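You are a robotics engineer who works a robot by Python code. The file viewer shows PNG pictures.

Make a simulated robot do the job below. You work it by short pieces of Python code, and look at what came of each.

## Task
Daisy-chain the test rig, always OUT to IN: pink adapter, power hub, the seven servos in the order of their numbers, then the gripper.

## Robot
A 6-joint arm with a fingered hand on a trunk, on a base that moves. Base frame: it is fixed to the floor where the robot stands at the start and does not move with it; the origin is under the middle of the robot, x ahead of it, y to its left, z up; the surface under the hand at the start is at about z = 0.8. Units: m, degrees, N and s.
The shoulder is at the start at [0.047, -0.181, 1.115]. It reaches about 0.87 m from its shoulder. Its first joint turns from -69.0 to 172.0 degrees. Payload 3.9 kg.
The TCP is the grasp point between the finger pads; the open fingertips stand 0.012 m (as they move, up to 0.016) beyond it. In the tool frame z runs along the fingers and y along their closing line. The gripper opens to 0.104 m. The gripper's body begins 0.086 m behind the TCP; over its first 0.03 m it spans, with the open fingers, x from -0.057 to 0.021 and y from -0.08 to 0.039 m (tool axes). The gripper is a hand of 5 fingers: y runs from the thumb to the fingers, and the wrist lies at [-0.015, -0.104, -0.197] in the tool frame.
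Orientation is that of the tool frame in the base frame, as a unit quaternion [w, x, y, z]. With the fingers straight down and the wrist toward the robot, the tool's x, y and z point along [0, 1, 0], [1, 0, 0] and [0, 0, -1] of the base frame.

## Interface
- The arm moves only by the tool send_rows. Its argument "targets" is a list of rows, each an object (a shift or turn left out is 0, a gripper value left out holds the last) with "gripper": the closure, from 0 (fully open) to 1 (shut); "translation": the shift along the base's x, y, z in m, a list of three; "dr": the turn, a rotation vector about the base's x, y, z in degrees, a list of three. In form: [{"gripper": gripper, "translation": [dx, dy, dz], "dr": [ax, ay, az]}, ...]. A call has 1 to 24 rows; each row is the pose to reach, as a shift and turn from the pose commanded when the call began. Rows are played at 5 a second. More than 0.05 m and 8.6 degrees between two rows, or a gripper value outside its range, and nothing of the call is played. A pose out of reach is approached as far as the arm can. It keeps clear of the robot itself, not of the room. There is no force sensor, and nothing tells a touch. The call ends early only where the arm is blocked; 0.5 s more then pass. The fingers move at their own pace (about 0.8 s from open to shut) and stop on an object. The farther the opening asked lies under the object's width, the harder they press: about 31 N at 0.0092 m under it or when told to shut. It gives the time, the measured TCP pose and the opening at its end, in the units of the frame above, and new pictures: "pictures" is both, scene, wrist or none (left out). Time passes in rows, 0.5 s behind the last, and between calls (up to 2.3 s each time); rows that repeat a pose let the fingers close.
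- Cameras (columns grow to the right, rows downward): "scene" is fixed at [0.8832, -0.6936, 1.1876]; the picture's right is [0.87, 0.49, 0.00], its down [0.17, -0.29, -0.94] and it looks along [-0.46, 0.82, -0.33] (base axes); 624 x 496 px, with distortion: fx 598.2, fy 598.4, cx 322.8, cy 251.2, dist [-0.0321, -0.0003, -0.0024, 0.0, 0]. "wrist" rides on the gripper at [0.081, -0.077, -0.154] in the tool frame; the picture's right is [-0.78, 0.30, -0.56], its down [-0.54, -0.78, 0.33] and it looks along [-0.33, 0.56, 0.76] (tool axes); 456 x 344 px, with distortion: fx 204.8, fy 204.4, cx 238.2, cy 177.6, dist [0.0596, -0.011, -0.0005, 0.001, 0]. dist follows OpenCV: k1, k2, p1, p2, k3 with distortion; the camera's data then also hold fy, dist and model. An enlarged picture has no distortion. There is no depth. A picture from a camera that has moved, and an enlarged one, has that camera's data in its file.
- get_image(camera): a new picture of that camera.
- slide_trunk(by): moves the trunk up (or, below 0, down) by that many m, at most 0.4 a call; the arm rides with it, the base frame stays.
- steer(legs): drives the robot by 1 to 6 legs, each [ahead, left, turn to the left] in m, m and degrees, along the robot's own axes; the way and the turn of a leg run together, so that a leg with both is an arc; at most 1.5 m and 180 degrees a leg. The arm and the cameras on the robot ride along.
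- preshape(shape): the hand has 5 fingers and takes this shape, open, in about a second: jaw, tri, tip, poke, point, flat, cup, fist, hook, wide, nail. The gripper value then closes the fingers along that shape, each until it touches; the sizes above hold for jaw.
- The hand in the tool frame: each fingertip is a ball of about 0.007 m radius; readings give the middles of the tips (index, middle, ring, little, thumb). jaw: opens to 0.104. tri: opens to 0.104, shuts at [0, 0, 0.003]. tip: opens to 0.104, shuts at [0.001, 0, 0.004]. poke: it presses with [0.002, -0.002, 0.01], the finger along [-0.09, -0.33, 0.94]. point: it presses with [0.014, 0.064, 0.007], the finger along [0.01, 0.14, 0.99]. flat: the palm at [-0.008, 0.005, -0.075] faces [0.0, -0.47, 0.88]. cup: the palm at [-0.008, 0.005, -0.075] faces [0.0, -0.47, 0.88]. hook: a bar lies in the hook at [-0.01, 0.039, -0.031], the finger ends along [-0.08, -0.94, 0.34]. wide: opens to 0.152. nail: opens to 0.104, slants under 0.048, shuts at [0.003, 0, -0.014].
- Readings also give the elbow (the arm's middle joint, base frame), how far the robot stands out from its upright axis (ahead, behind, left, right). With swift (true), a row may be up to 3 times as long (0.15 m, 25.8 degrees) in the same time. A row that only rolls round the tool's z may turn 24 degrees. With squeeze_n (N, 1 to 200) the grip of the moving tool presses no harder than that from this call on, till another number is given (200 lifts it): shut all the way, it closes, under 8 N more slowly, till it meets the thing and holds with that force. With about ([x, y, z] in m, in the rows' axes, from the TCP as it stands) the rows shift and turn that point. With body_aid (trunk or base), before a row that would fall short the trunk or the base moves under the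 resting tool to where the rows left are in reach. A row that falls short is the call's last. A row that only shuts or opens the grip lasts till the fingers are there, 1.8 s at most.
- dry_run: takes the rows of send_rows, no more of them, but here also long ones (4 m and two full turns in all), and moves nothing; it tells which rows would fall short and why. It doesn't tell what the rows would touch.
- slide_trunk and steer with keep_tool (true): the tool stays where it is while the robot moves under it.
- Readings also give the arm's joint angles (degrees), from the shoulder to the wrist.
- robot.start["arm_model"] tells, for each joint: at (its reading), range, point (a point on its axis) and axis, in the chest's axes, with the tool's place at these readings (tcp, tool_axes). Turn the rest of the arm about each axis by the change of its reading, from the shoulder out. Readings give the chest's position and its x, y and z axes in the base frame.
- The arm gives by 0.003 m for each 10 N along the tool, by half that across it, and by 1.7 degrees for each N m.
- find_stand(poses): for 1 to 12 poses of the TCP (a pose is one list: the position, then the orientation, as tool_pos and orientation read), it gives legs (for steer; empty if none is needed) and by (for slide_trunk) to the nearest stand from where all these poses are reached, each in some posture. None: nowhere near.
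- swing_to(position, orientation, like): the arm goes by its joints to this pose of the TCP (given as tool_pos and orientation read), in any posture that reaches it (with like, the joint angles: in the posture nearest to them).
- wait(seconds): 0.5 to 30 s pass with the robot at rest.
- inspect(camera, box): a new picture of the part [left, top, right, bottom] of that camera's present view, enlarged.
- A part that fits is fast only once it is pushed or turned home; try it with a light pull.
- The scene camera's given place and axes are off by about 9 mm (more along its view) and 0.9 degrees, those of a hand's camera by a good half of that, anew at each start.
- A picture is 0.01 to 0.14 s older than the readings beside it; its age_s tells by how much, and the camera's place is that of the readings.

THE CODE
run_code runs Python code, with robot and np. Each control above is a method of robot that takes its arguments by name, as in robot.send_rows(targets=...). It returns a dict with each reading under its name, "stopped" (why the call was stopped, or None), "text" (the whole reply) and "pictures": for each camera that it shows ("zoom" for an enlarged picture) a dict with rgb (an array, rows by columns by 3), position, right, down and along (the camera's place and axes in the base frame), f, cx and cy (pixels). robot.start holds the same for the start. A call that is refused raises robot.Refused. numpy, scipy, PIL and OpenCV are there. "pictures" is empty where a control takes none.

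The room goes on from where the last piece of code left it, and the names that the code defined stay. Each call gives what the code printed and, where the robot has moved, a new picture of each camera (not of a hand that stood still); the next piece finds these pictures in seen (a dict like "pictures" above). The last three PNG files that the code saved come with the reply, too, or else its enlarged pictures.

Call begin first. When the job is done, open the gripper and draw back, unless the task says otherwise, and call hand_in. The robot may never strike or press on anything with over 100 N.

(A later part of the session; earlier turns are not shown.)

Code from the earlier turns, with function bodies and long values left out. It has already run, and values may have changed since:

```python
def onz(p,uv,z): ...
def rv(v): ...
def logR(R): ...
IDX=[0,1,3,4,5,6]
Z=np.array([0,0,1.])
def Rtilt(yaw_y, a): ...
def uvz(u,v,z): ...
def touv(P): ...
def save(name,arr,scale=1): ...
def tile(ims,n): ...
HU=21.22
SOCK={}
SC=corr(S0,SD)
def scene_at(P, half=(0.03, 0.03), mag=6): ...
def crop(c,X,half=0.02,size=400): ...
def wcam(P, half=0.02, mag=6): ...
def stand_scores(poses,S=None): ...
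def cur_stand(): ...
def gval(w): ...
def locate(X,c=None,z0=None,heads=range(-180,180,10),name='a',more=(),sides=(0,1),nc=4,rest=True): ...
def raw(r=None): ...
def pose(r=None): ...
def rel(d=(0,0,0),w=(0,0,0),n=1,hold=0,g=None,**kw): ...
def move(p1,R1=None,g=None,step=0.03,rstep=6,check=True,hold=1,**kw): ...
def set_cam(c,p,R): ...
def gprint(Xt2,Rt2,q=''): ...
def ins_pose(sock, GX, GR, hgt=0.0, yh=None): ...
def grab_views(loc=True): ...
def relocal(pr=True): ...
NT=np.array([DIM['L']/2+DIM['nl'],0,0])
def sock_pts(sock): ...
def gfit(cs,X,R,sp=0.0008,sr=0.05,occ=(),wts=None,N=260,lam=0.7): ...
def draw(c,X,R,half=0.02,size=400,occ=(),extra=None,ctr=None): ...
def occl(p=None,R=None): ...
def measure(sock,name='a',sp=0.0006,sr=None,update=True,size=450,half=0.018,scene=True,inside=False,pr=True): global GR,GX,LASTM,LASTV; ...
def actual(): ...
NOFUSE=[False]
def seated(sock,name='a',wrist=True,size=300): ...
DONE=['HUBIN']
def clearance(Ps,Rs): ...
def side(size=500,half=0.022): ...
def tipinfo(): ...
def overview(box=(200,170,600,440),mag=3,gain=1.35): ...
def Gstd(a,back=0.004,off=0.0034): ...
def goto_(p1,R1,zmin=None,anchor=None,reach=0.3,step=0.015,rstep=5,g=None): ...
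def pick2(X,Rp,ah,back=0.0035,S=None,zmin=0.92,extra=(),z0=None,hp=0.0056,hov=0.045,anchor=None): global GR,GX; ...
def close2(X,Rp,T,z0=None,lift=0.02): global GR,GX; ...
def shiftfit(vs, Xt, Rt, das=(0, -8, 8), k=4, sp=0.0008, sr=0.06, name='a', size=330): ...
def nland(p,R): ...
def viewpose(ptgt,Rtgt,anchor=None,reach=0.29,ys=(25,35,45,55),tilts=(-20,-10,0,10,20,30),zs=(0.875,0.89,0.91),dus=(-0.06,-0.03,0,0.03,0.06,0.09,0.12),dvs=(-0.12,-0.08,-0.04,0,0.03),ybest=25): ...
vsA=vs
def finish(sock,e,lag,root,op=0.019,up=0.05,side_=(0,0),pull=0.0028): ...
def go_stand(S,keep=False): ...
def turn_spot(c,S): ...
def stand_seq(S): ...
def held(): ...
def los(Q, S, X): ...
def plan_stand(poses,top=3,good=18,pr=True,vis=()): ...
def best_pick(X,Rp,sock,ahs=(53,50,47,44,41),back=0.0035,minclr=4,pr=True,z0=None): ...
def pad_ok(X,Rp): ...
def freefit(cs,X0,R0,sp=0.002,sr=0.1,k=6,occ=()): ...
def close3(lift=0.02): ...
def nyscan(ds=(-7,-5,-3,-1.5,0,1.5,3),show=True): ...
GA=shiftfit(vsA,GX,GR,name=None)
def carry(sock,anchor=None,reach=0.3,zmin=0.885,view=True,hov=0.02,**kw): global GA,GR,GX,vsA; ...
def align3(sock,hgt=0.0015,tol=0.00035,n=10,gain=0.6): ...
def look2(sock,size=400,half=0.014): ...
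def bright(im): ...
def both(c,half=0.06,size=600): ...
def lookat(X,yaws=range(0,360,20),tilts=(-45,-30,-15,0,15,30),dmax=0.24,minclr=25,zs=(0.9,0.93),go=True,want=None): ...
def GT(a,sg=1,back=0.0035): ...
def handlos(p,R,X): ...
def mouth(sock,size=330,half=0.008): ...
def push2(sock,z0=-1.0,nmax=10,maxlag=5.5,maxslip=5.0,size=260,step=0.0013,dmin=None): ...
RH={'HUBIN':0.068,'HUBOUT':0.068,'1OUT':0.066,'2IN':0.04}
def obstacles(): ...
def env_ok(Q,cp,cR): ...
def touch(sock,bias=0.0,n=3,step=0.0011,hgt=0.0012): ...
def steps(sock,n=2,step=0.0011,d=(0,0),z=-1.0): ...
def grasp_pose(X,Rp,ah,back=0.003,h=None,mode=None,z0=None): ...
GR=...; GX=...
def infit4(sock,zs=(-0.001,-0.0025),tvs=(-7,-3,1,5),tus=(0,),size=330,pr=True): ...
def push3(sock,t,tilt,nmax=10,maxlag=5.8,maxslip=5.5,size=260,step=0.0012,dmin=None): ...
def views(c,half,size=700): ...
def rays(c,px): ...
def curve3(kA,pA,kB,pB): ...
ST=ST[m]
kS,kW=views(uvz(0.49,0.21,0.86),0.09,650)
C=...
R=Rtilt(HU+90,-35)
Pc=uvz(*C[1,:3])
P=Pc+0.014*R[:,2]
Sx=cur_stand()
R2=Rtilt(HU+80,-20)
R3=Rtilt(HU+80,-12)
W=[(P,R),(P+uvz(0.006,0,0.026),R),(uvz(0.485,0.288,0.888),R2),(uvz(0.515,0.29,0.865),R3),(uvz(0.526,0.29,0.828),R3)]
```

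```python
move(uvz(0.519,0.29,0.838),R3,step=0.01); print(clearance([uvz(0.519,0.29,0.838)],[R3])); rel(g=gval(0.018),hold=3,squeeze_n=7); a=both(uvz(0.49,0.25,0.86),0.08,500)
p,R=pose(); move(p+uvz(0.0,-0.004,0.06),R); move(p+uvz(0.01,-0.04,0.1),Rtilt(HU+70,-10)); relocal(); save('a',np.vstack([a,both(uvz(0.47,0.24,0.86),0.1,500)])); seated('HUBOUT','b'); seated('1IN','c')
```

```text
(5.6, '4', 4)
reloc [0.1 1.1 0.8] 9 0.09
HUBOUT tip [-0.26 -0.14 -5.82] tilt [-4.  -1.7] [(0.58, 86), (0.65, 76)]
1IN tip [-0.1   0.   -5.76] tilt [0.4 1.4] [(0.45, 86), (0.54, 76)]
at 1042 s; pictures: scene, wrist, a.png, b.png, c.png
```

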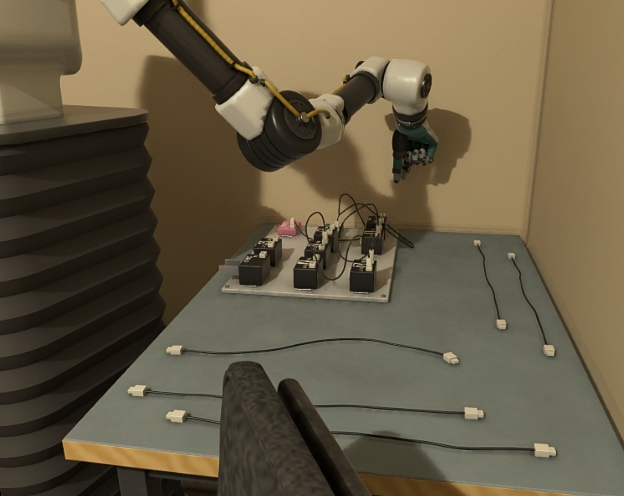

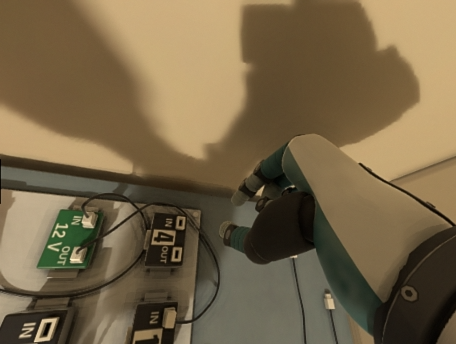

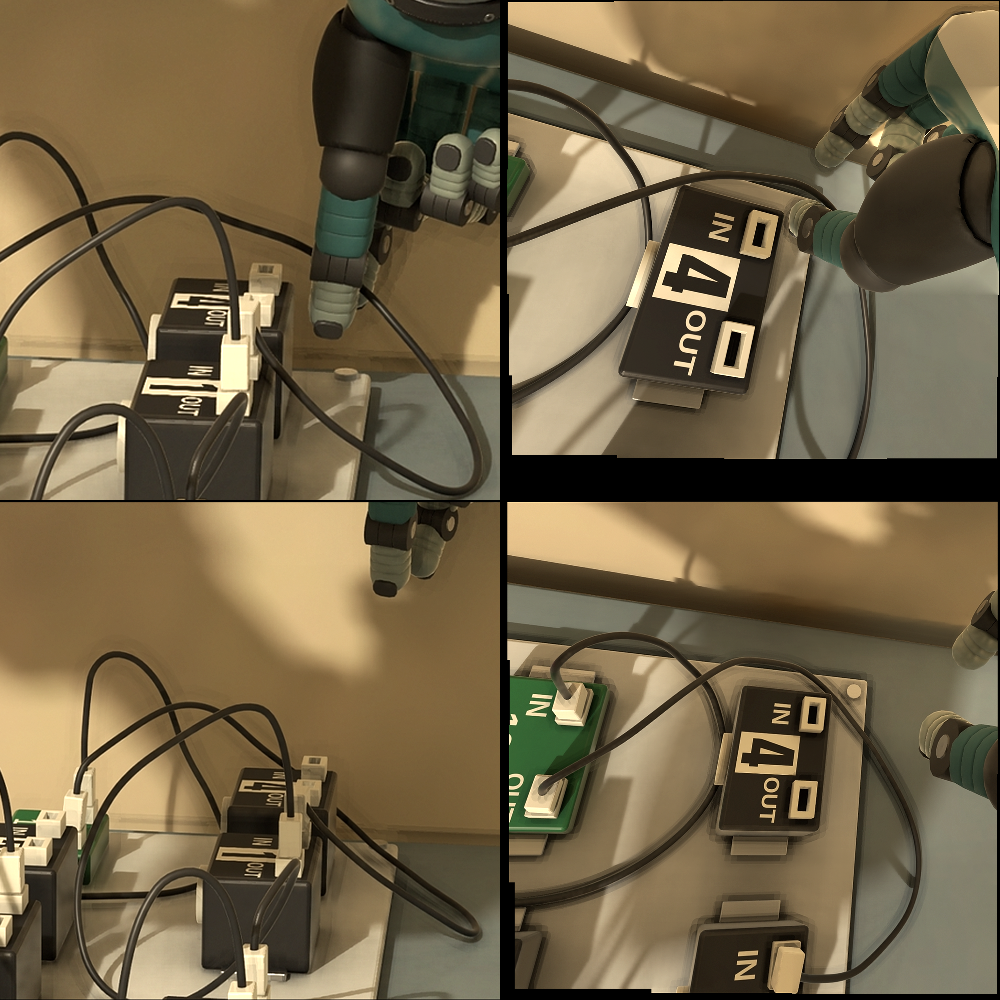

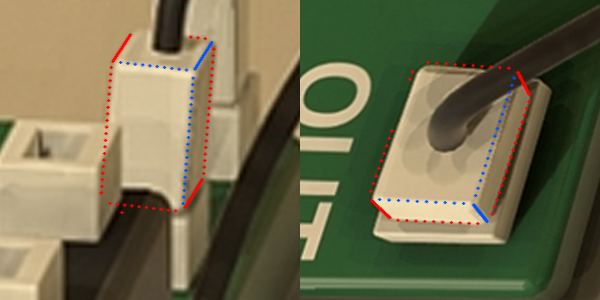

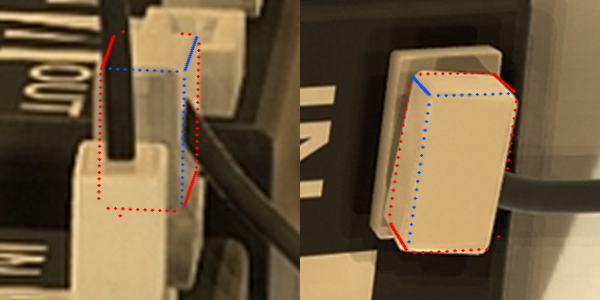

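```python
RH['HUBOUT']=0.04
sock='3OUT'; c=onz(SC,[(501.5,324)],0.8045)[0]; X,Rp=locate(c,heads=range(-120,-50,10),sides=(0,))
ah,S=best_pick(X,Rp,sock)
if ah is None: ah,S=best_pick(X,Rp,None)
print([clearance(*[[x] for x in ins_pose(sock,*Gstd(a),-0.008)]) for a in (42,46,50)])
```

```text
plug [ 0.6982 -0.1495  0.8046] head -88.6 up [0.01 0.01 1.  ] score 1.15 iou 0.92 next [(1.11, 0, -89), (1.1, 0, -89), (1.03, 0, -89)]
53 (19.1, 'table', 5) [-0.013 -0.175 95.     0.199] 11 [[16, 32, 38, -29, -77, 50], [-19, 59, 97, 110, -50, -24]]
[(6.3, '3INplug', 0), (6.0, '3INplug', 0), (5.8, '3INplug', 0)]
at 1042 s; pictures: a.png
```

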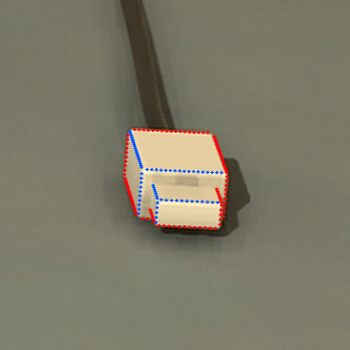

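```python
def pickup(X,Rp,ah,S,zmin=0.95,hov=0.045,lift=0.04,back=0.0035):
    global GX,GR
    im,T=pick2(X,Rp,ah,back,S=S,zmin=zmin,hov=hov); ok=pad_ok(X,Rp); ims=[im,side(350,0.03)]
    if ok:
        close2(X,Rp,False)
        if held():
            rel(lift*Z,n=4,hold=1); print(tipinfo()); vs=grab_views(); GX,GR=shiftfit(vs,GX,GR,name=None); oc=occl(np.zeros(3),np.eye(3)); ims+=[draw(c,GX,GR,0.016,350,occ=oc) for c in vs]
    save('a',np.hstack(ims)); return ok and held()
print(pickup(X,Rp,ah,S))
```

```text
clr (19.1, 'table', 5)
hand corr [-0.9 -0.4  0.8] [(67, 69)]
hand corr [-0.1  0.3  1. ] [(66, 67)]
hand corr [-0.8 -0.   1.3] [(64, 68)]
final off [-0.1  0.4  2. ]
PC in plug [-3.8  1.   3.5]
idx [1.0, 10.7, 4.8] th [0.1, -12.2, 3.5] d 23.0 w 4.1
idx [0.5, 10.2, 5.4] th [-0.1, -12.5, 3.4] d 22.8 w 3.5
in hand [ 1.2 -1.2  8.7] W a 52.2 n.y -0.1 roll 0.0 pinch in plug [-3.8  1.2  3.5] 
idx [0.5, 10.2, 5.4] th [-0.1, -12.5, 3.4] d 22.8 w 3.5
reloc failed 0
in hand [ 2.2 -1.2  7.2] W a 52.1 n.y 3.5 roll 2.1 pinch in plug [-2.   1.2  3.5] [(0.63, 80), (0.6, 45)]
in hand [ 2.1 -1.6  7.4] W a 52.1 n.y 3.8 roll 2.8 pinch in plug [-2.1  1.6  3.5] [(0.63, 81), (0.64, 44)]
True
at 1054 s; pictures: scene, wrist, a.png
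```

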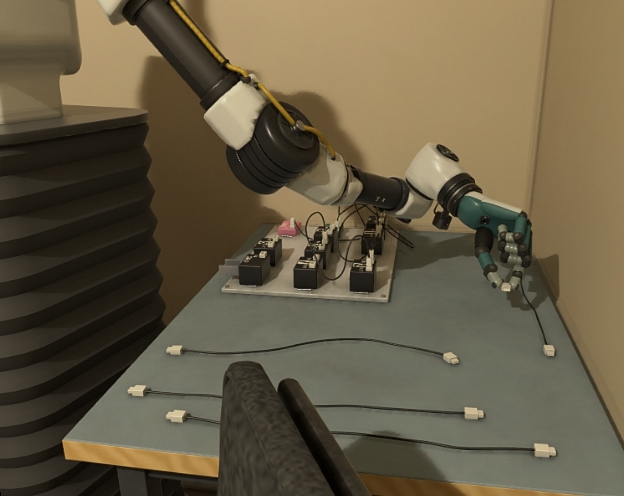

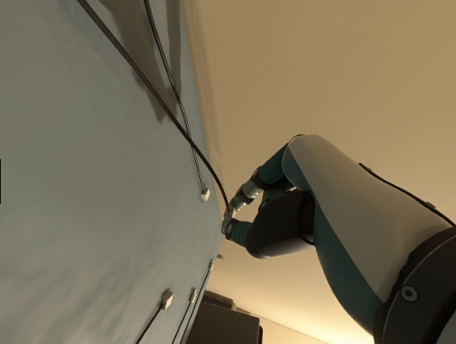

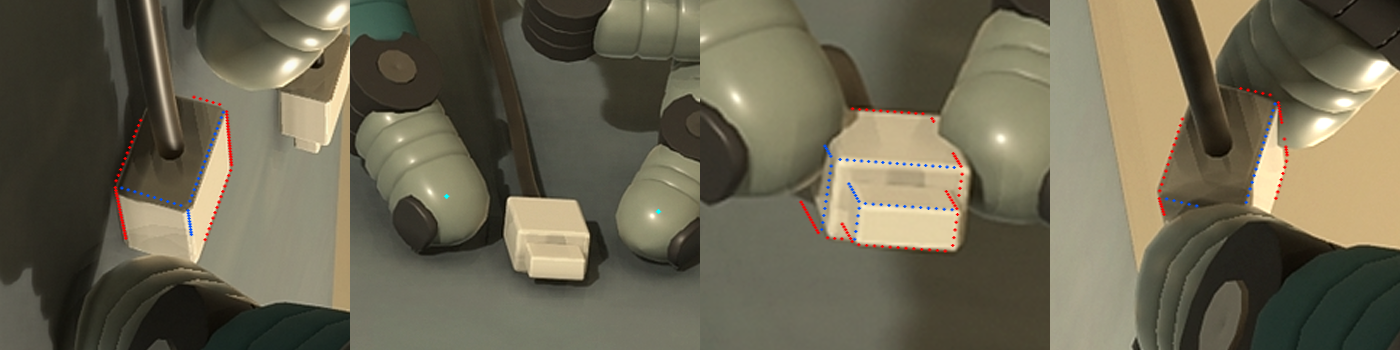

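```python
def carry(sock,anchor=None,reach=0.3,zmin=0.885,view=True,hov=0.02,high=None,via=(),**kw):
    global GX,GR,vsA,GA
    if not held(): raise RuntimeError('not held '+tipinfo())
    pH,RH_=ins_pose(sock,GX,GR,hov)
    if view:
        Pv,Rv=viewpose(pH,RH_,anchor,reach,**kw); goto_(Pv,Rv,zmin=min(zmin,Pv[2]),anchor=anchor,reach=reach); print(tipinfo())
        if not held(): raise RuntimeError('lost')
        vsA=grab_views(); GX,GR=shiftfit(vsA,GX,GR,name=None); oc=occl(np.zeros(3),np.eye(3)); ims=[draw(c,GX,GR,0.016,330,occ=oc) for c in vsA]; GA=(GX.copy(),GR.copy())
    else: ims=[]
    pH,RH_=ins_pose(sock,GX,GR,hov); print('clr',clearance([pH,pH-(hov+0.007)*Z],[RH_,RH_]))
    if high is not None:
        p,R=pose(); Ws=[np.r_[p[:2],max(high,p[2])]]+[np.array(x) for x in via]+[np.r_[pH[:2],high]]; w=logR(RH_@R.T)
        for i,Wp in enumerate(Ws): goto_(Wp,rv(w*(i+0.5)/(len(Ws)-0.5))@R,zmin=min(pose()[0][2],Wp[2]),anchor=anchor,reach=reach)
        if not held(): raise RuntimeError('lost')
    goto_(pH,RH_,zmin=min(zmin,pH[2]),anchor=anchor,reach=reach); relocal(); print(tipinfo())
    move(*ins_pose(sock,GX,GR,0.008),step=0.005); measure(sock,sp=0.0006,sr=(0.04,0.06,0.008),size=330,half=0.016,name=None); gprint(GX,GR)
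    move(*ins_pose(sock,GX,GR,0.004),step=0.004,rstep=3); measure(sock,sp=0.0004,sr=(0.02,0.025,0.005),size=330,half=0.016,name=None); gprint(GX,GR)
    save('b',np.hstack(ims+[LASTM]))
GX,GR=Gstd(52,0.0038,0.0035)
carry(sock,None,0.3,0.88,high=0.945,dus=(0.16,0.18,0.2),dvs=(-0.04,0,0.03))
```

```text
view [ 0.567 -0.004  0.89 ] (25, 10) 15
idx [0.5, 10.2, 5.4] th [-0.1, -12.5, 3.4] d 22.8 w 3.5
reloc [ 0.5 -0.7  0.6] 4 0.21
in hand [ 1.6 -1.6  8.4] W a 53.4 n.y -0.2 roll -0.4 pinch in plug [-3.4  1.6  3.7] [(0.66, 90), (0.59, 44)]
in hand [ 1.6 -1.6  8.4] W a 53.2 n.y -0.1 roll 0.1 pinch in plug [-3.4  1.6  3.7] [(0.66, 91), (0.58, 45)]
clr (5.8, '3INplug', 0)
Traceback (most recent call last):
  File "code285", line 13, in carry
    for i,Wp in enumerate(Ws): goto_(Wp,rv(w*(i+0.5)/(len(Ws)-0.5))@R,zmin=min(pose()[0][2],Wp[2]),anchor=anchor,reach=reach)
                               ~~~~~^^^^^^^^^^^^^^^^^^^^^^^^^^^^^^^^^^^^^^^^^^^^^^^^^^^^^^^^^^^^^^^^^^^^^^^^^^^^^^^^^^^^^^^^^
  File "code168", line 13, in goto_
    return jmove(p1,R1,zmin=zmin,step=step,rstep=rstep,g=g,cost_fn=tether(anchor,reach))
  File "code38", line 22, in jmove
    qa=np.array(last['joint angles']); q1=ik_here(p1,R1) if q1 is None else q1; p0,R0=pose(); cp,cR=chest()
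                                          ~~~~~~~^^^^^^^
  File "code36", line 12, in ik_here
    if sc[i]<=0: raise RuntimeError('no IK: %s %s'%(Q[i].round(),sc))
                 ^^^^^^^^^^^^^^^^^^^^^^^^^^^^^^^^^^^^^^^^^^^^^^^^^^^^
RuntimeError: no IK: [ -9.  51.   0. 118.  54. -78.  37.] [-99. -99. -99. -99.]
at 1057 s; pictures: scene, wrist, 4908_zoom.png, 4909_zoom.png, 4910_zoom.png
```

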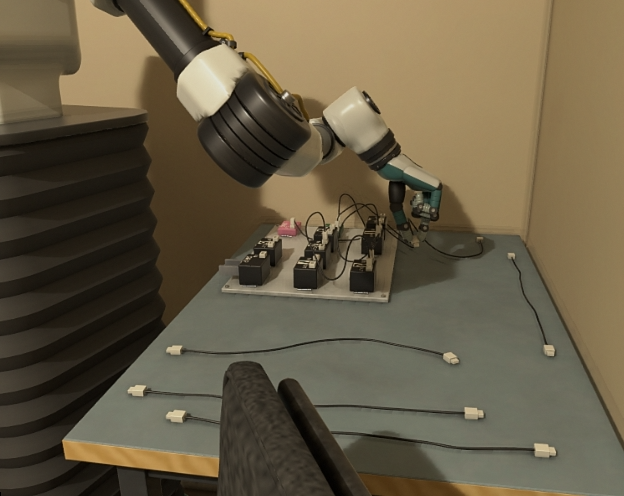

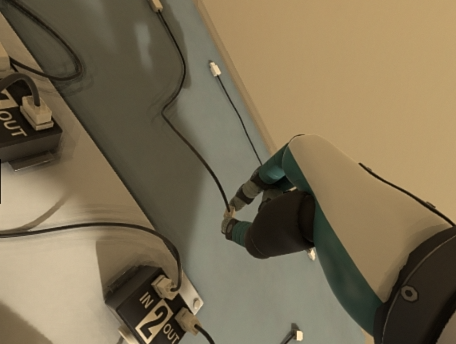

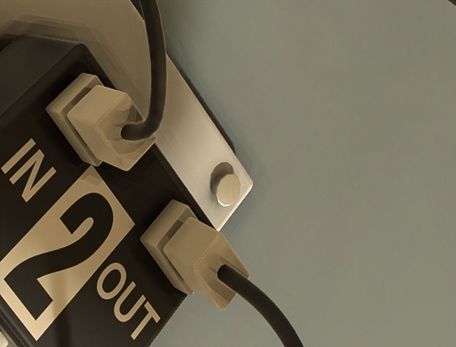

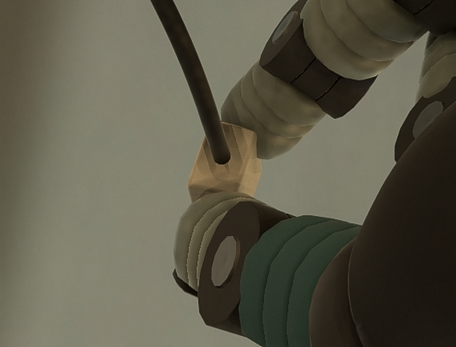

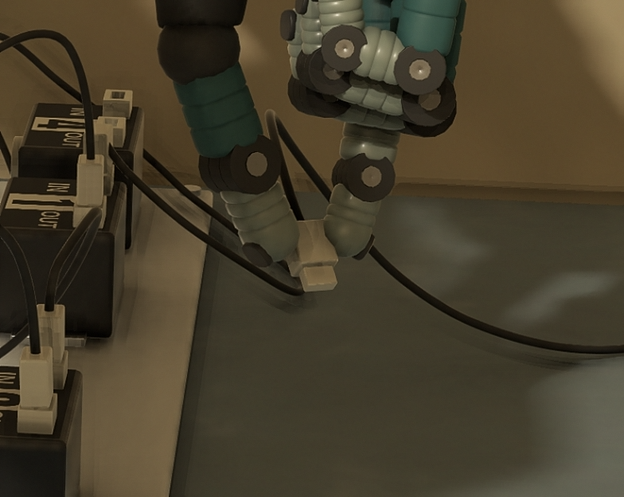

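```python
def keep_stand(poses,vis=(),good=22,same_heading=True):
    c=cur_stand(); S=np.vstack([c,ST[np.abs(ST[:,2]-c[2])<(3 if same_heading else 99)]]); P=[pose()]+list(poses); sc,Qs=stand_scores(P,S); d=S-c
    for k in vis: sc=np.where(los(Qs[k+1],S,P[k+1][0]-0.012*Z)<0.005,np.minimum(sc,3),sc)
    cost=np.linalg.norm(d[:,:2],axis=1)*20+np.abs(d[:,2])*0.08+np.abs(d[:,3])*10+2*(np.abs(d).sum(1)>0)-np.minimum(sc,good); i=cost.argmin(); print(S[i].round(3),round(sc[i]),'cur',round(sc[0]))
    if sc[i]<6: raise RuntimeError('no keep stand')
    if i: go_stand(S[i],keep=True); relocal()
pH,RH_=ins_pose(sock,GX,GR,0.02); p,R=pose(); w=logR(RH_@R.T)
keep_stand([ins_pose(sock,GX,GR,-0.006),(np.r_[pH[:2],0.94],RH_),(np.r_[p[:2],0.94],rv(w/3)@R)],vis=(0,)); print(tipinfo())
carry(sock,None,0.3,0.88,view=False,high=0.94)
```

```text
[-0.08  -0.312 95.     0.2  ] 27 cur -2
stand [-0.078 -0.313 94.8    0.199]
reloc [ 1.9 -0.2  0.6] 4 0.26
idx [0.5, 10.2, 5.4] th [-0.1, -12.5, 3.4] d 22.8 w 3.5
clr (5.8, '3INplug', 0)
reloc [-0.5 -0.3 -0.6] 17 0.25
idx [0.8, 11.1, 4.4] th [0.5, -11.8, 3.2] d 22.9 w 5.0
tip-sock [ 0.56 -0.27  8.86] tilt [1.7 0.2] yaw 3.0 [(0.56, 39), (0.64, 39)] loc 11 | vs rigid [ 0.7  0.3 -0.2] tips d 22.9 roll 2.4 ny -1.9
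in hand [ 1.3 -1.4  8.4] W a 51.6 n.y -0.0 roll 2.7 pinch in plug [-3.5  1.2  3.6] 
tip-sock [0.32 0.72 3.42] tilt [ 0.3 -0.1] yaw 0.7 [(0.59, 37), (0.67, 40)] loc 13 | vs rigid [ 0.1  0.1 -0.4] tips d 22.9 roll 2.5 ny -1.9
in hand [ 1.1 -1.3  8.7] W a 51.2 n.y 0.0 roll 3.4 pinch in plug [-3.8  1.1  3.6]
at 1070 s; pictures: scene, wrist, b.png
```

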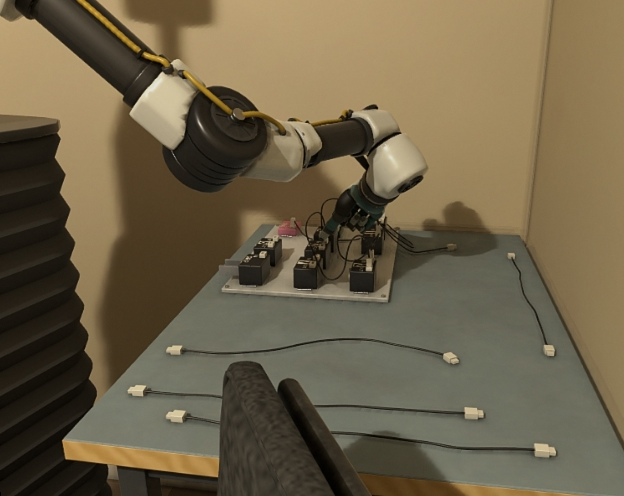

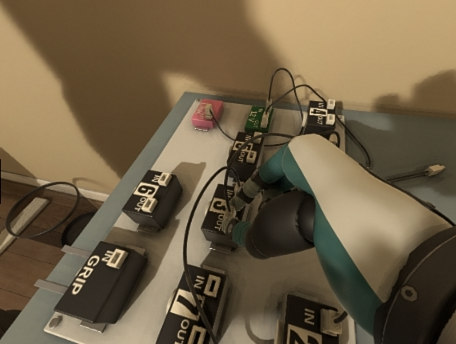

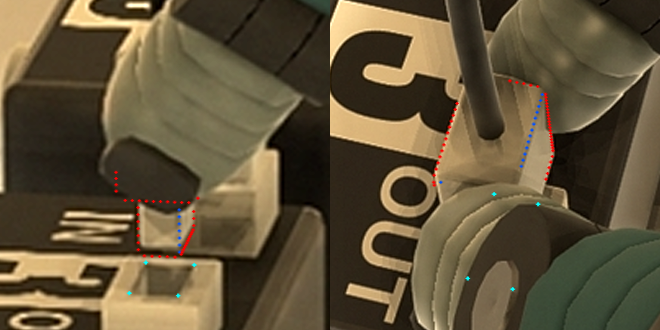

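```python
move(*ins_pose(sock,GX,GR,0.003),step=0.004,rstep=3); e,lag,t=touch(sock)
```

```text
[-0.57  0.49  3.97]; [-1.07 -0.52  1.79]; [-0.34 -0.7   0.97]; [ 0.31 -0.46  1.32]; [-0.57  0.7   1.29]; [-0.15  0.13  1.42]; 
nose [-0.56  0.85]
rigid [0.2 0.4 0.4] lag [0.3 0.3 0.1] d 22.1 | fit [ 0.2 -0.1 -0.2] tilt [ 2. -2.] yaw -1 [0.61, 0.63]
rigid [ 0.   0.1 -0.9] lag [ 0.2  0.1 -0.1] d 21.1 | fit [ 0.1  0.1 -0.8] tilt [1. 1.] yaw -1 [0.6, 0.64]
rigid [ 0.3  0.2 -1.4] lag [0.5 0.2 0.5] d 21.1 | fit [-0.4  0.2 -1.8] tilt [-2. -0.] yaw -1 [0.59, 0.67]
at 1076 s; pictures: scene, wrist, a.png
```

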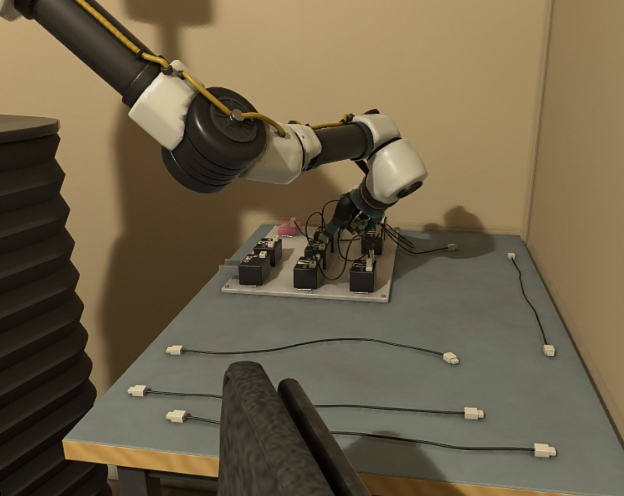

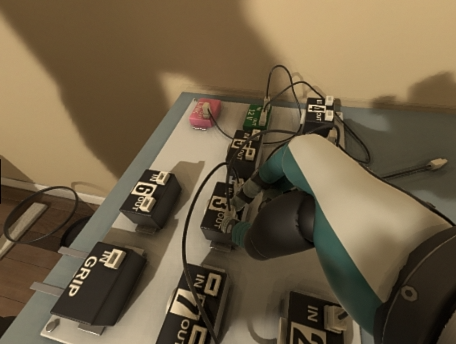

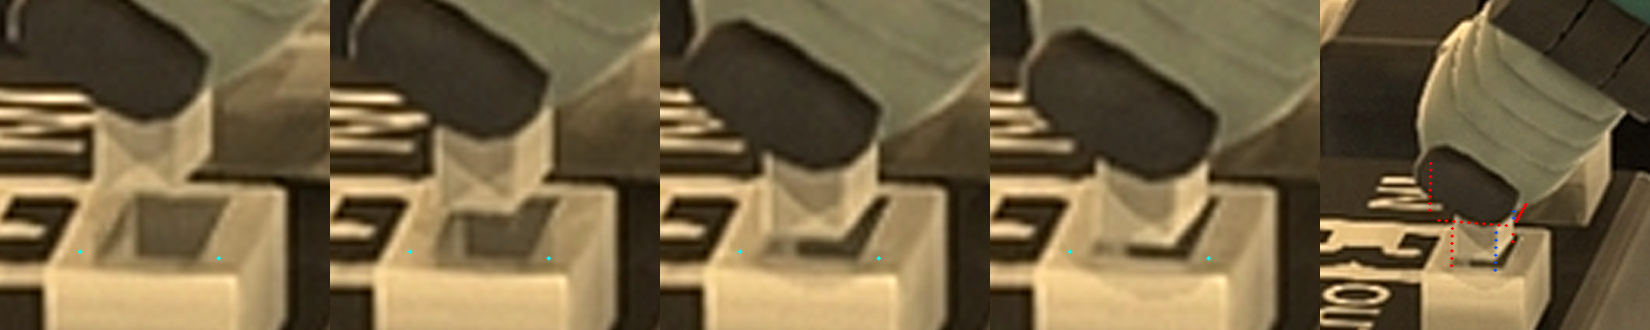

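```python
def refit_n(sock,ds=(-0.003,-0.002,-0.001,0,0.001,0.002),size=400):
    global GX,GR
    p,R=actual(); X0,R0=p+R@GX,R@GR; w=set_cam(wcam([X0],0.02),p,R); s=scene_at([X0,SOCK[sock]],(0.02,0.02)); oc=occl(p,R); out=[]
    for d in ds:
        X,Rp,q=gfit([s,w],X0+d*R0[:,0],R0,0.0005,np.array([0.02,0.03,0.01]),oc,N=140); out.append((sum((a-0.3)*b for a,b in q),X,Rp,q))
    print([(round(o[0],1),round((o[1]-X0)@R0[:,0]*1000,1)) for o in out]); out.sort(key=lambda x:-x[0]); sc,X,Rp,q=out[0]; GX,GR=R.T@(X-p),R.T@Rp; gprint(GX,GR,q); print('tip',(touv(X+Rp@NT-SOCK[sock])*1000).round(2))
    save('a',tile([draw(s,X,Rp,0.013,size,occ=oc,extra=sock_pts(sock),ctr=X+0.006*Rp[:,0]),draw(w,X,Rp,0.015,size,occ=oc)],2))
rel(0.0035*Z,n=2,hold=1); NOFUSE[0]=False; relocal(); refit_n(sock)
```

```text
reloc [ 0.5 -0.4 -0.5] 14 0.1
[(22.0, np.float64(-2.3)), (24.5, np.float64(-0.7)), (24.5, np.float64(-0.6)), (23.6, np.float64(0.8)), (24.2, np.float64(1.1)), (24.5, np.float64(1.6))]
in hand [ 0.1 -1.  10. ] W a 50.6 n.y 0.1 roll 3.8 pinch in plug [-5.4  0.8  3.8] [(0.6, 46), (0.67, 29)]
tip [ 0.33 -0.21 -0.54]
at 1077 s; pictures: scene, wrist, a.png
```

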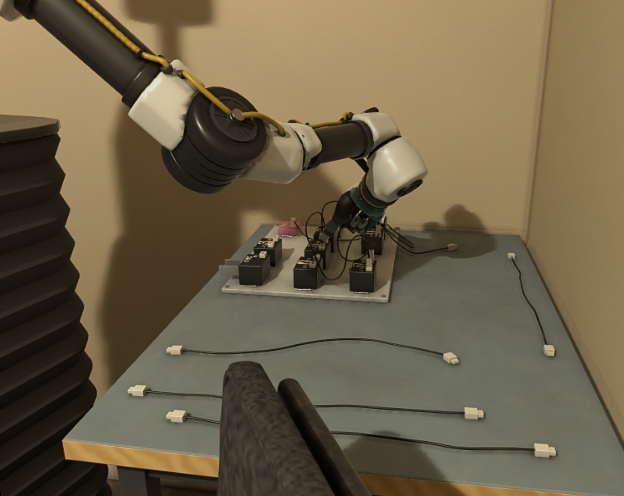

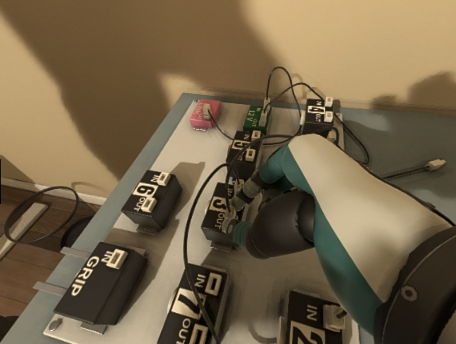

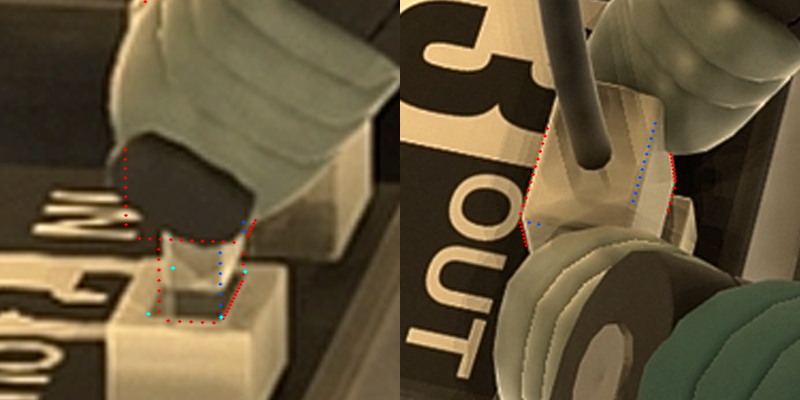

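```python
GX=GX-0.0016*GR[:,0]; gprint(GX,GR); NOFUSE[0]=True
def rig(sock):
    p,R=actual(); e=touv(p+R@GX+R@GR@NT-SOCK[sock])*1000; lag=touv(p-pose()[0])*1000; print('rigid',e.round(1),'lag',lag.round(1),tipinfo(),'raw',(touv(raw()[0]-p)*1000).round(1)); return e,lag
ims=[mouth(sock)]; rig(sock)
for k in range(3):
    rel(-0.001*Z,n=2,hold=1); rig(sock); ims.append(mouth(sock))
save('a',np.hstack(ims+[side(330)]))
```

```text
in hand [ 1.2 -1.   8.8] W a 50.6 n.y 0.1 roll 3.8 pinch in plug [-3.8  0.8  3.8] 
rigid [ 0.3 -0.2  1.1] lag [-0. -0.  0.] idx [1.3, 9.6, 3.9] th [-0.7, -12.1, 2.2] d 21.9 w 4.3 raw [0.1 0.  0.9]
rigid [0.4 0.4 0.3] lag [0.1 0.6 0.3] idx [1.3, 9.6, 3.9] th [0.1, -12.1, 3.3] d 21.7 w 4.2 raw [ 0.2 -0.7 -0.3]
rigid [ 0.7 -0.2 -0.5] lag [0.4 0.  0.4] idx [1.3, 9.6, 3.9] th [0.1, -12.1, 3.3] d 21.7 w 4.7 raw [ 0.2 -0.1  0. ]
rigid [ 0.8  0.1 -1.3] lag [0.5 0.3 0.6] idx [1.3, 9.6, 3.9] th [0.3, -12.4, 3.0] d 22.0 w 4.7 raw [-0.8 -0.1 -0.3]
at 1079 s; pictures: scene, wrist, a.png
```

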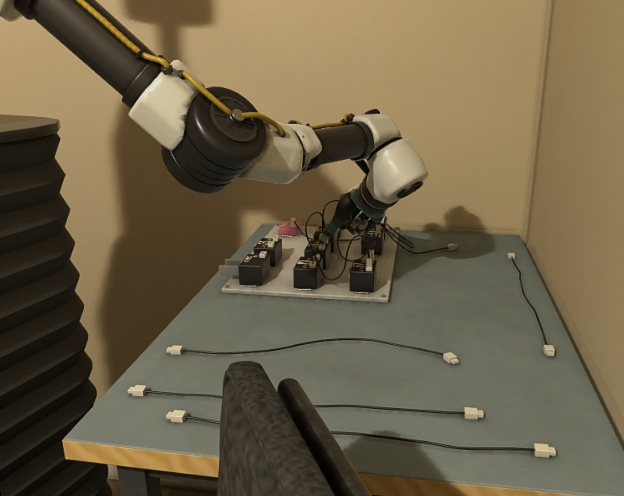

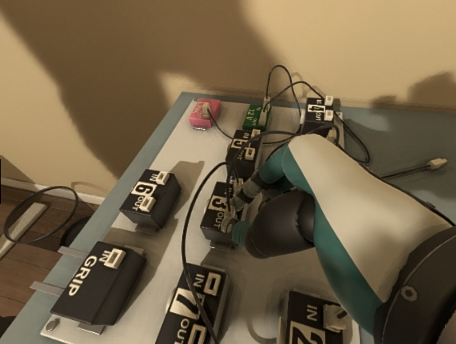

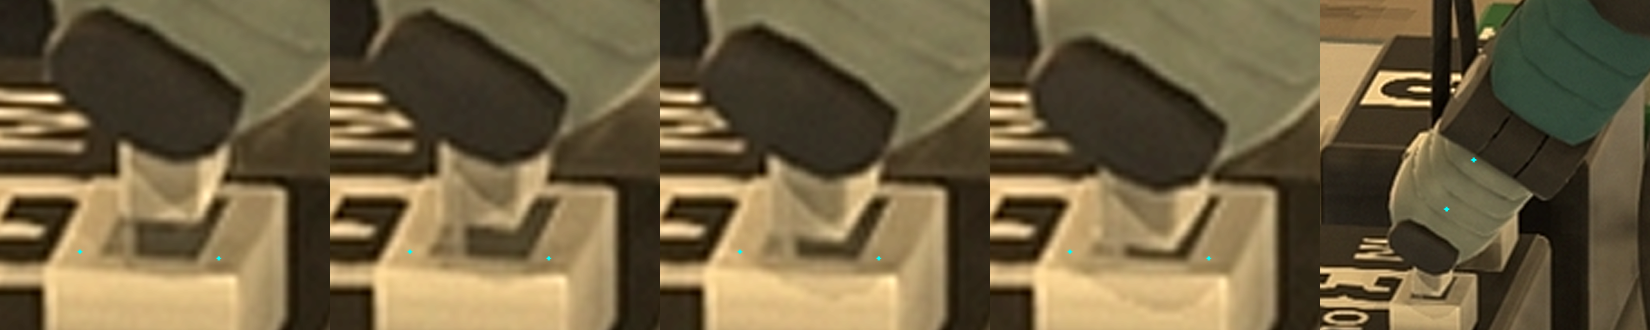

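```python
ims=[]
for k in range(2):
    rel(-0.001*Z,n=2,hold=1); rig(sock); ims.append(mouth(sock))
o=infit4(sock,zs=(-0.0003,-0.0015),tvs=(-4,0,4),pr=2); save('a',np.hstack(ims+[o[0][:330],o[0][330:]]))
```

```text
rigid [ 0.4  0.3 -1.6] lag [0.  0.5 1.3] idx [1.3, 9.6, 3.9] th [0.3, -12.4, 3.0] d 22.0 w 4.7 raw [-0.8 -0.1 -0.3]
rigid [ 0.8  0.3 -2.7] lag [0.5 0.5 1.2] idx [1.3, 9.6, 3.9] th [0.2, -11.8, 2.6] d 21.5 w 4.8 raw [ 0.1 -0.2 -0.5]
rigid [ 0.8  0.3 -2.7] lag [0.5 0.5 1.2] d 21.5 | fit [-0.   0.1 -0.6] tilt [-3. -2.] yaw -0 [0.55, 0.67] [(23, -2, np.float64(-0.6)), (22, 1, np.float64(-0.7)), (21, 4, np.float64(-0.3))]
at 1081 s; pictures: scene, wrist, a.png
```

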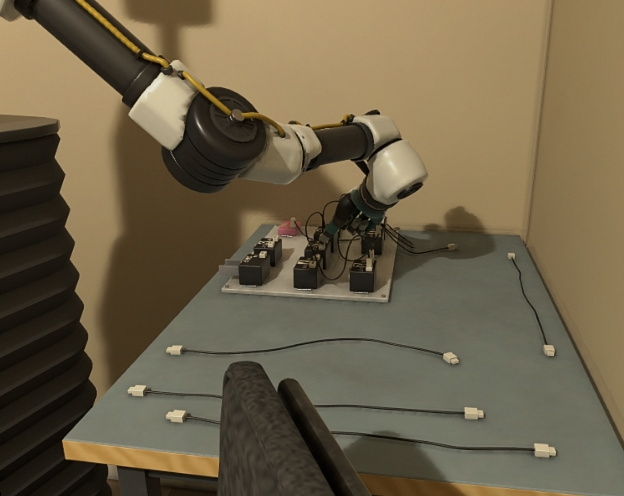

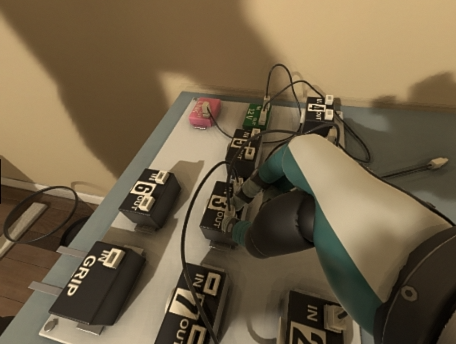

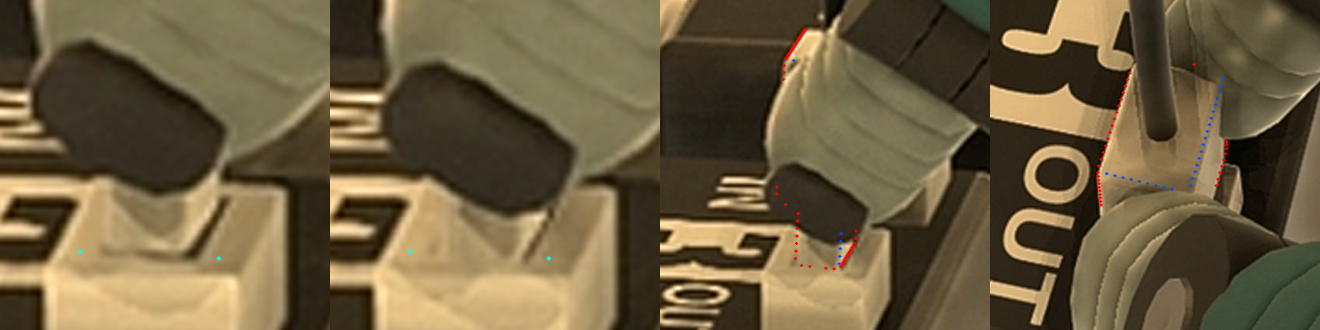

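```python
e,lag,home,t,tilt=push3(sock,o[3],o[4],maxslip=6)
```

```text
rigid [ 0.4  0.3 -2.8] lag [0.6 0.8 2.3] d 20.9 | fit [-0.  -0.1 -0.4] tilt [-3.  0.] yaw -1 [0.57, 0.68] 
rigid [ 0.5  0.9 -3.9] lag [1.1 1.3 2.4] d 20.9 | fit [ 0.1  0.2 -0.3] tilt [-4. -0.] yaw -1 [0.59, 0.7] 
rigid [ 0.1  0.8 -4.1] lag [1.2 1.2 3.4] d 20.9 | fit [-0.1  0.2 -0.3] tilt [-3. -0.] yaw -1 [0.61, 0.69] 
rigid [-0.3  0.3 -5.6] lag [1.3 0.8 3.2] d 21.0 | fit [ 0.2 -0.3 -1.5] tilt [-1. -0.] yaw -1 [0.66, 0.68] 
rigid [-0.5  0.4 -5.7] lag [1.2 0.9 4.2] d 21.0 | fit [ 0.  -0.1 -2.2] tilt [-0. -0.] yaw -1 [0.74, 0.69] 
rigid [-0.5  0.4 -6.4] lag [1.3 0.9 4.7] d 19.9 | fit [ 0.1 -0.  -2.9] tilt [-0. -0.] yaw -1 [0.68, 0.69] 
rigid [-0.4  0.2 -8.8] lag [1.4 0.8 3.5] d 20.0 | fit [ 0.1 -0.  -5.4] tilt [-0.  1.] yaw -1 [0.84, 0.7] 
rigid [-0.5  0.  -9.3] lag [1.4 0.5 4.2] d 20.0 | fit [ 0.1 -0.1 -6. ] tilt [-0. -0.] yaw -1 [0.86, 0.7] 
home 2
at 1087 s; pictures: scene, wrist, a.png
```

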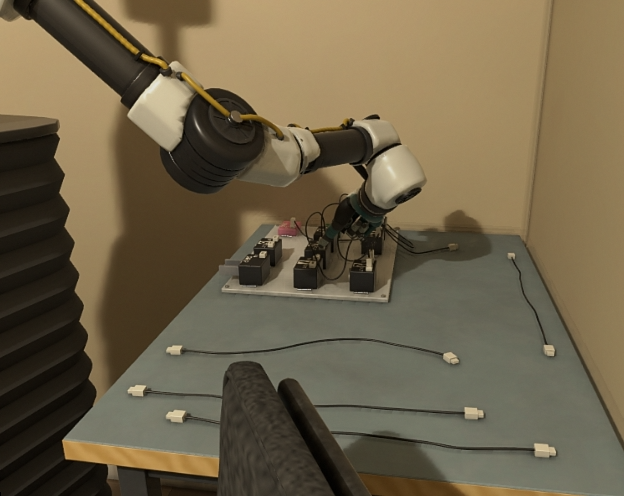

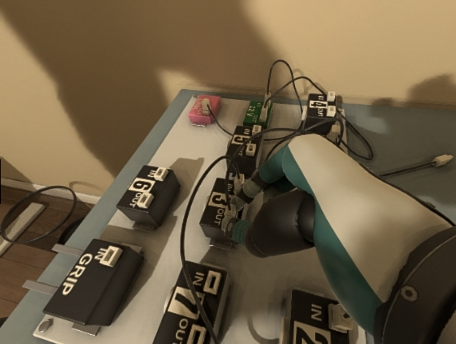

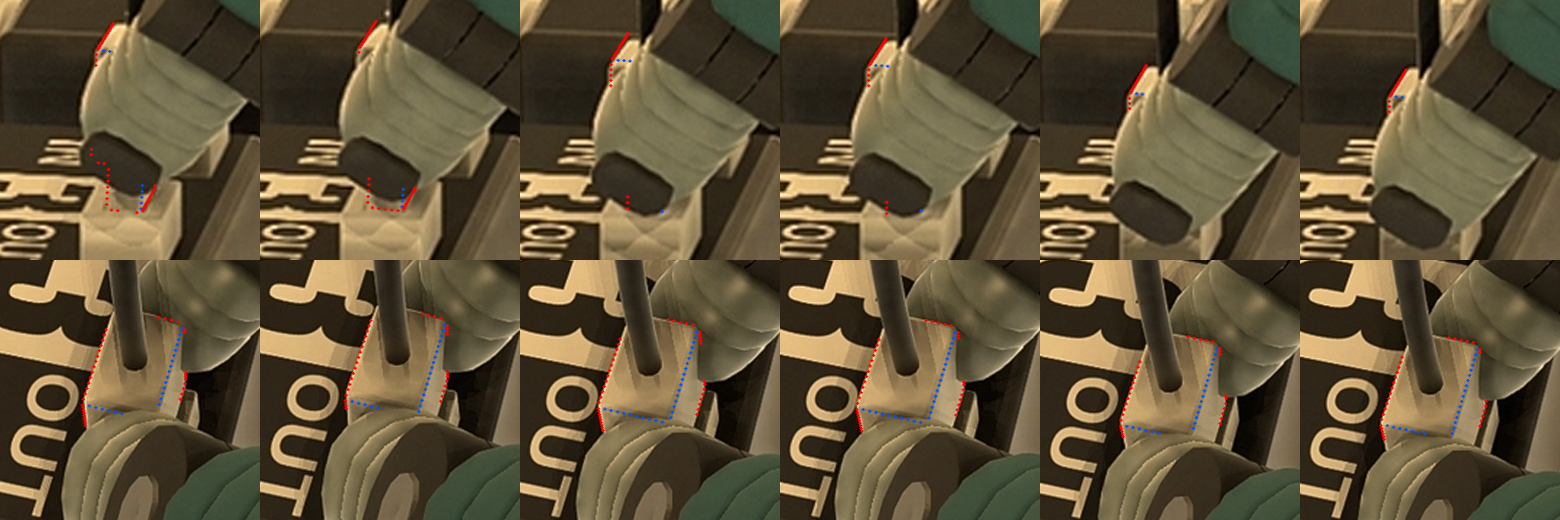

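```python
RH['3OUT']=0.065; finish(sock,e,lag,True,op=0.018,up=0.06,side_=(0.015,-0.01)); print(DONE); save('a',overview((270,170,530,310),4.5))
```

```text
rigid [-1.1  0.5 -6.3] lag [-0.4  0.6 -0.9] d 21.5 | fit [ 0.  -0.4 -5. ] tilt [ 1. -0.] yaw -1 [0.82, 0.63]
3OUT tip [-0.28 -0.19 -5.88] tilt [ 0.4 -0.1] [(0.58, 87), (0.57, 82)]
['HUBIN', 'LINKOUT', 'HUBOUT', '1IN', '1OUT', '2IN', '3IN', '2OUT', '3OUT']
at 1094 s; pictures: scene, wrist, b.png, a.png
```

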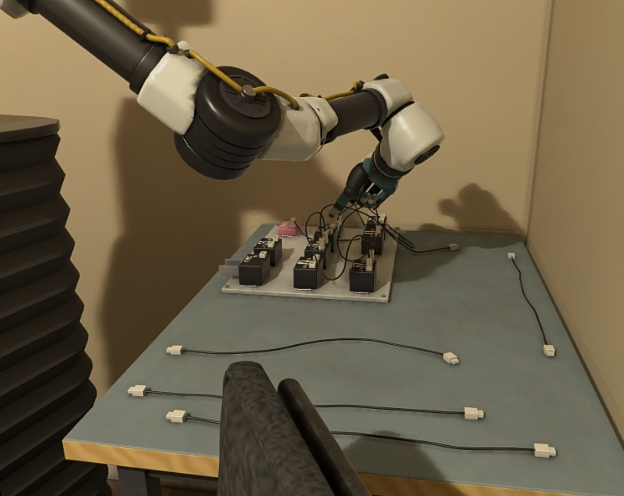

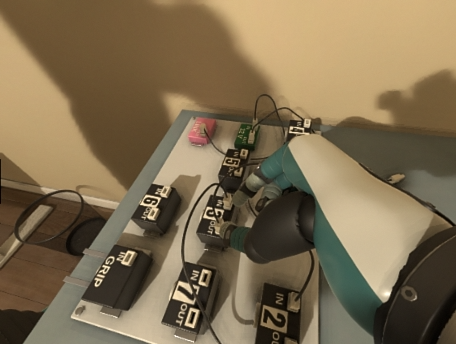

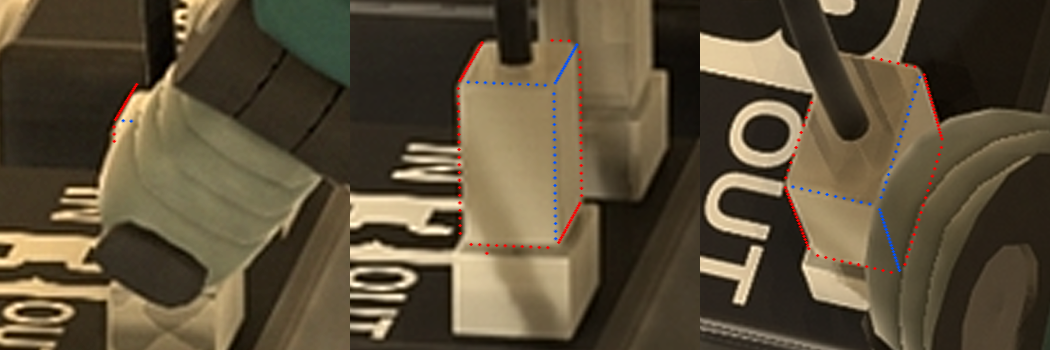

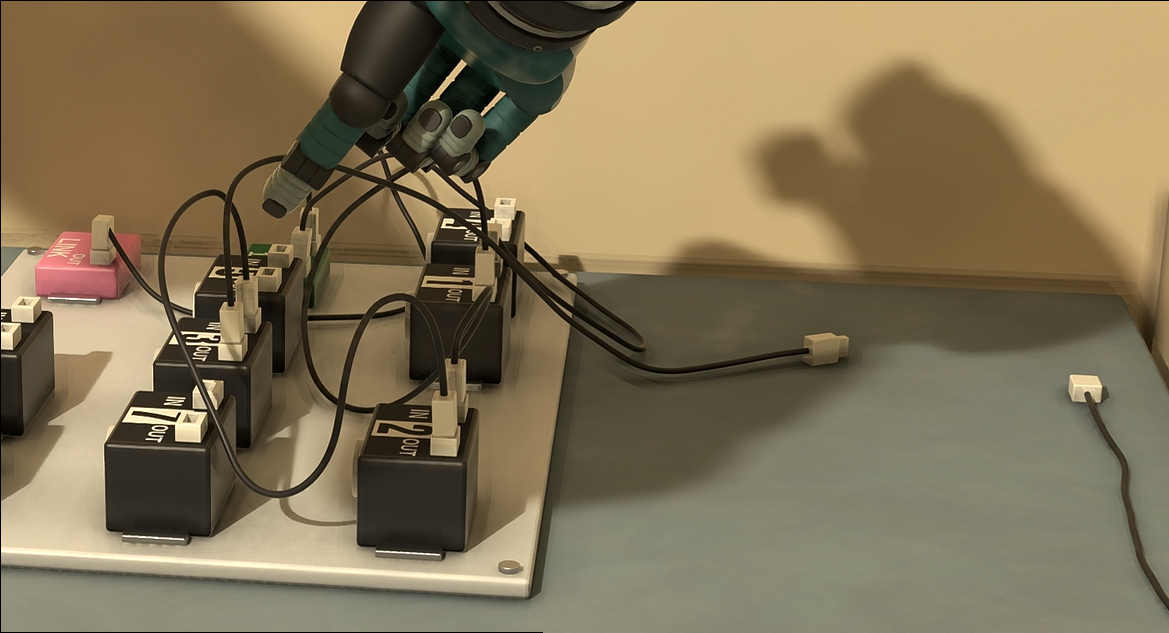

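```python
p,R=pose(); goto_(p+uvz(0.03,0,0.04),R); c=onz(SC,[(453.5,247.5)],0.807)[0]; print(touv(c))
lookat(c,zs=(0.93,0.96),dmax=0.3)
p,R=pose(); sA=scene_at([c],(0.04,0.04)); wA=set_cam(wcam([c],0.04),p,R); kS,kW=crop(sA,c,0.04,600),crop(wA,c,0.04,600); save('a',np.hstack([bright(kS['rgb']),bright(kW['rgb'])]))
```

```text
[0.6427 0.1918 0.807 ]
reloc [ 0.7  0.6 -0. ] 5 0.08
at 1099 s; pictures: scene, wrist, a.png
```

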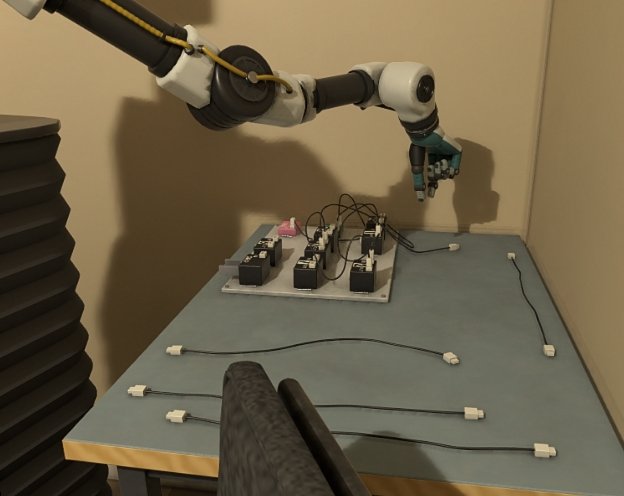

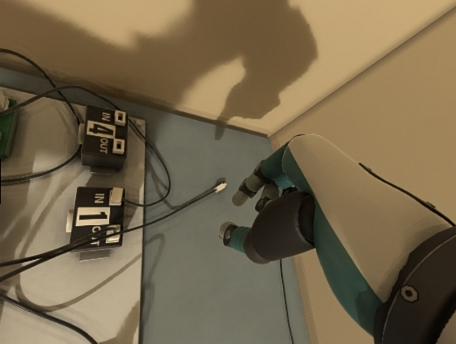

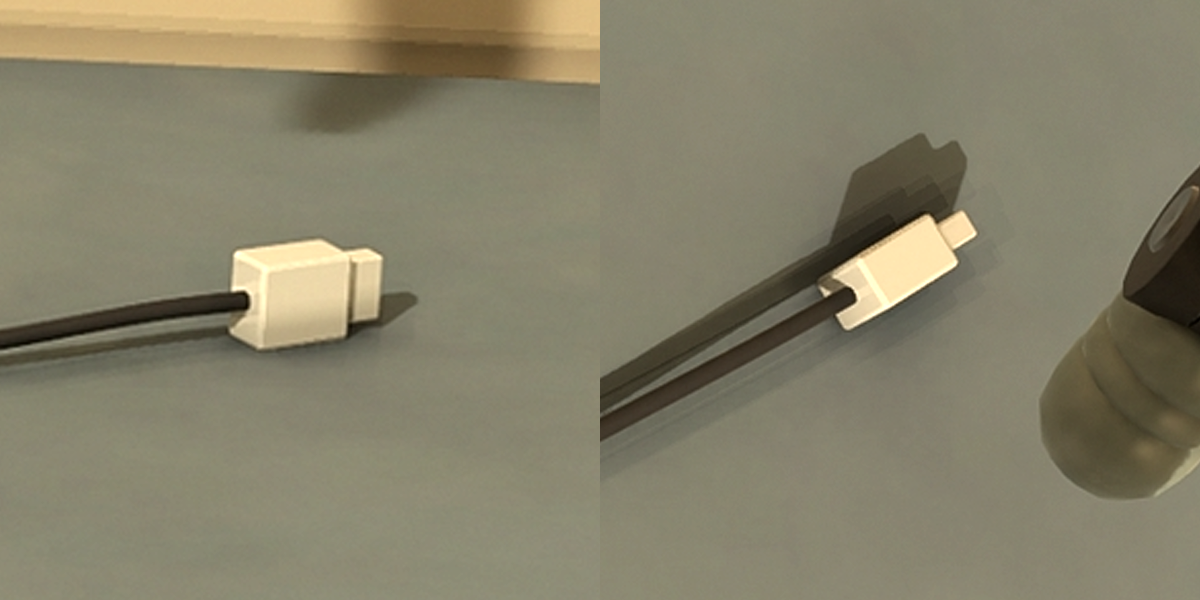

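```python
sock='4IN'
X,Rp=locate(c,heads=range(10,60,10),sides=(1,),name=None); X,Rp=freefit([sA,wA],X,Rp,sp=0.001,sr=0.06)
def best_pickT(X,Rp,sock,ahs=(55,53,50,47),back=0.0035,minclr=4,yh=0):
    for ah in ahs:
        pk,Rk=grasp_pose(X,Rp,ah,back,h=0.0074); cl=clearance([pk],[Rk])
        if cl[0]<minclr: print(ah,'clr',cl); continue
        P=[(pk,Rk),(pk+0.045*Z,Rk)]+([ins_pose(sock,*GT(ah-2),-0.006,yh=yh),ins_pose(sock,*GT(ah-2),0.03,yh=yh)] if sock else [])
        S,sc,Qs=plan_stand(P,1,good=18,pr=False,vis=(2,) if sock else ()); print(ah,cl,S.round(3),round(sc),Qs[:,IDX].round().astype(int).tolist()[::2])
        if sc>8: return ah,S
    return None,None
for a in (46,52,60):
    P,R=ins_pose(sock,*GT(a),0.0); print(a,clearance([P-0.007*Z],[R]),handlos(P,R,SOCK[sock]))
plan_stand([ins_pose(sock,*GT(52),-0.006),ins_pose(sock,*GT(52),0.05)],2,vis=(0,))
ah,S=best_pickT(X,Rp,sock)
if ah is None: ah,S=best_pickT(X,Rp,None)
```

```text
plug [0.6416 0.1953 0.8067] head 31.6 up [-0.01  1.    0.04] score 1.11 iou 0.88 next [(1.09, 1, 32), (1.06, 1, 32), (1.04, 1, 32)]
plug [0.6413 0.1958 0.8064] head 30.5 elev [ 1.5 86.1 -3.6] [(0.67, 123), (0.77, 107)]
46 (6.4, '1OUTroot', 21) (np.float64(-7.4), 14)
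52 (11.2, '1INplug', 16) (np.float64(-4.1), 14)
60 (18.0, '4OUT', 12) (np.float64(4.3), 14)
feasible 102 current -99
   [ -0.08   -0.312 115.      0.2  ] 23 [[22, 29, 50, -16, -40, 113], [19, 33, 64, -9, -51, 108]]
   [ -0.08   -0.265 105.      0.2  ] 26 [[24, 21, 55, -19, -41, 105], [22, 24, 67, -13, -52, 100]]
55 (6.3, 'board', 31) [-0.12  -0.218 95.     0.1  ] 13 [[36, 39, 46, 76, -34, -118], [29, 20, 74, -8, -58, 86]]
at 1099 s; pictures: a.png
```

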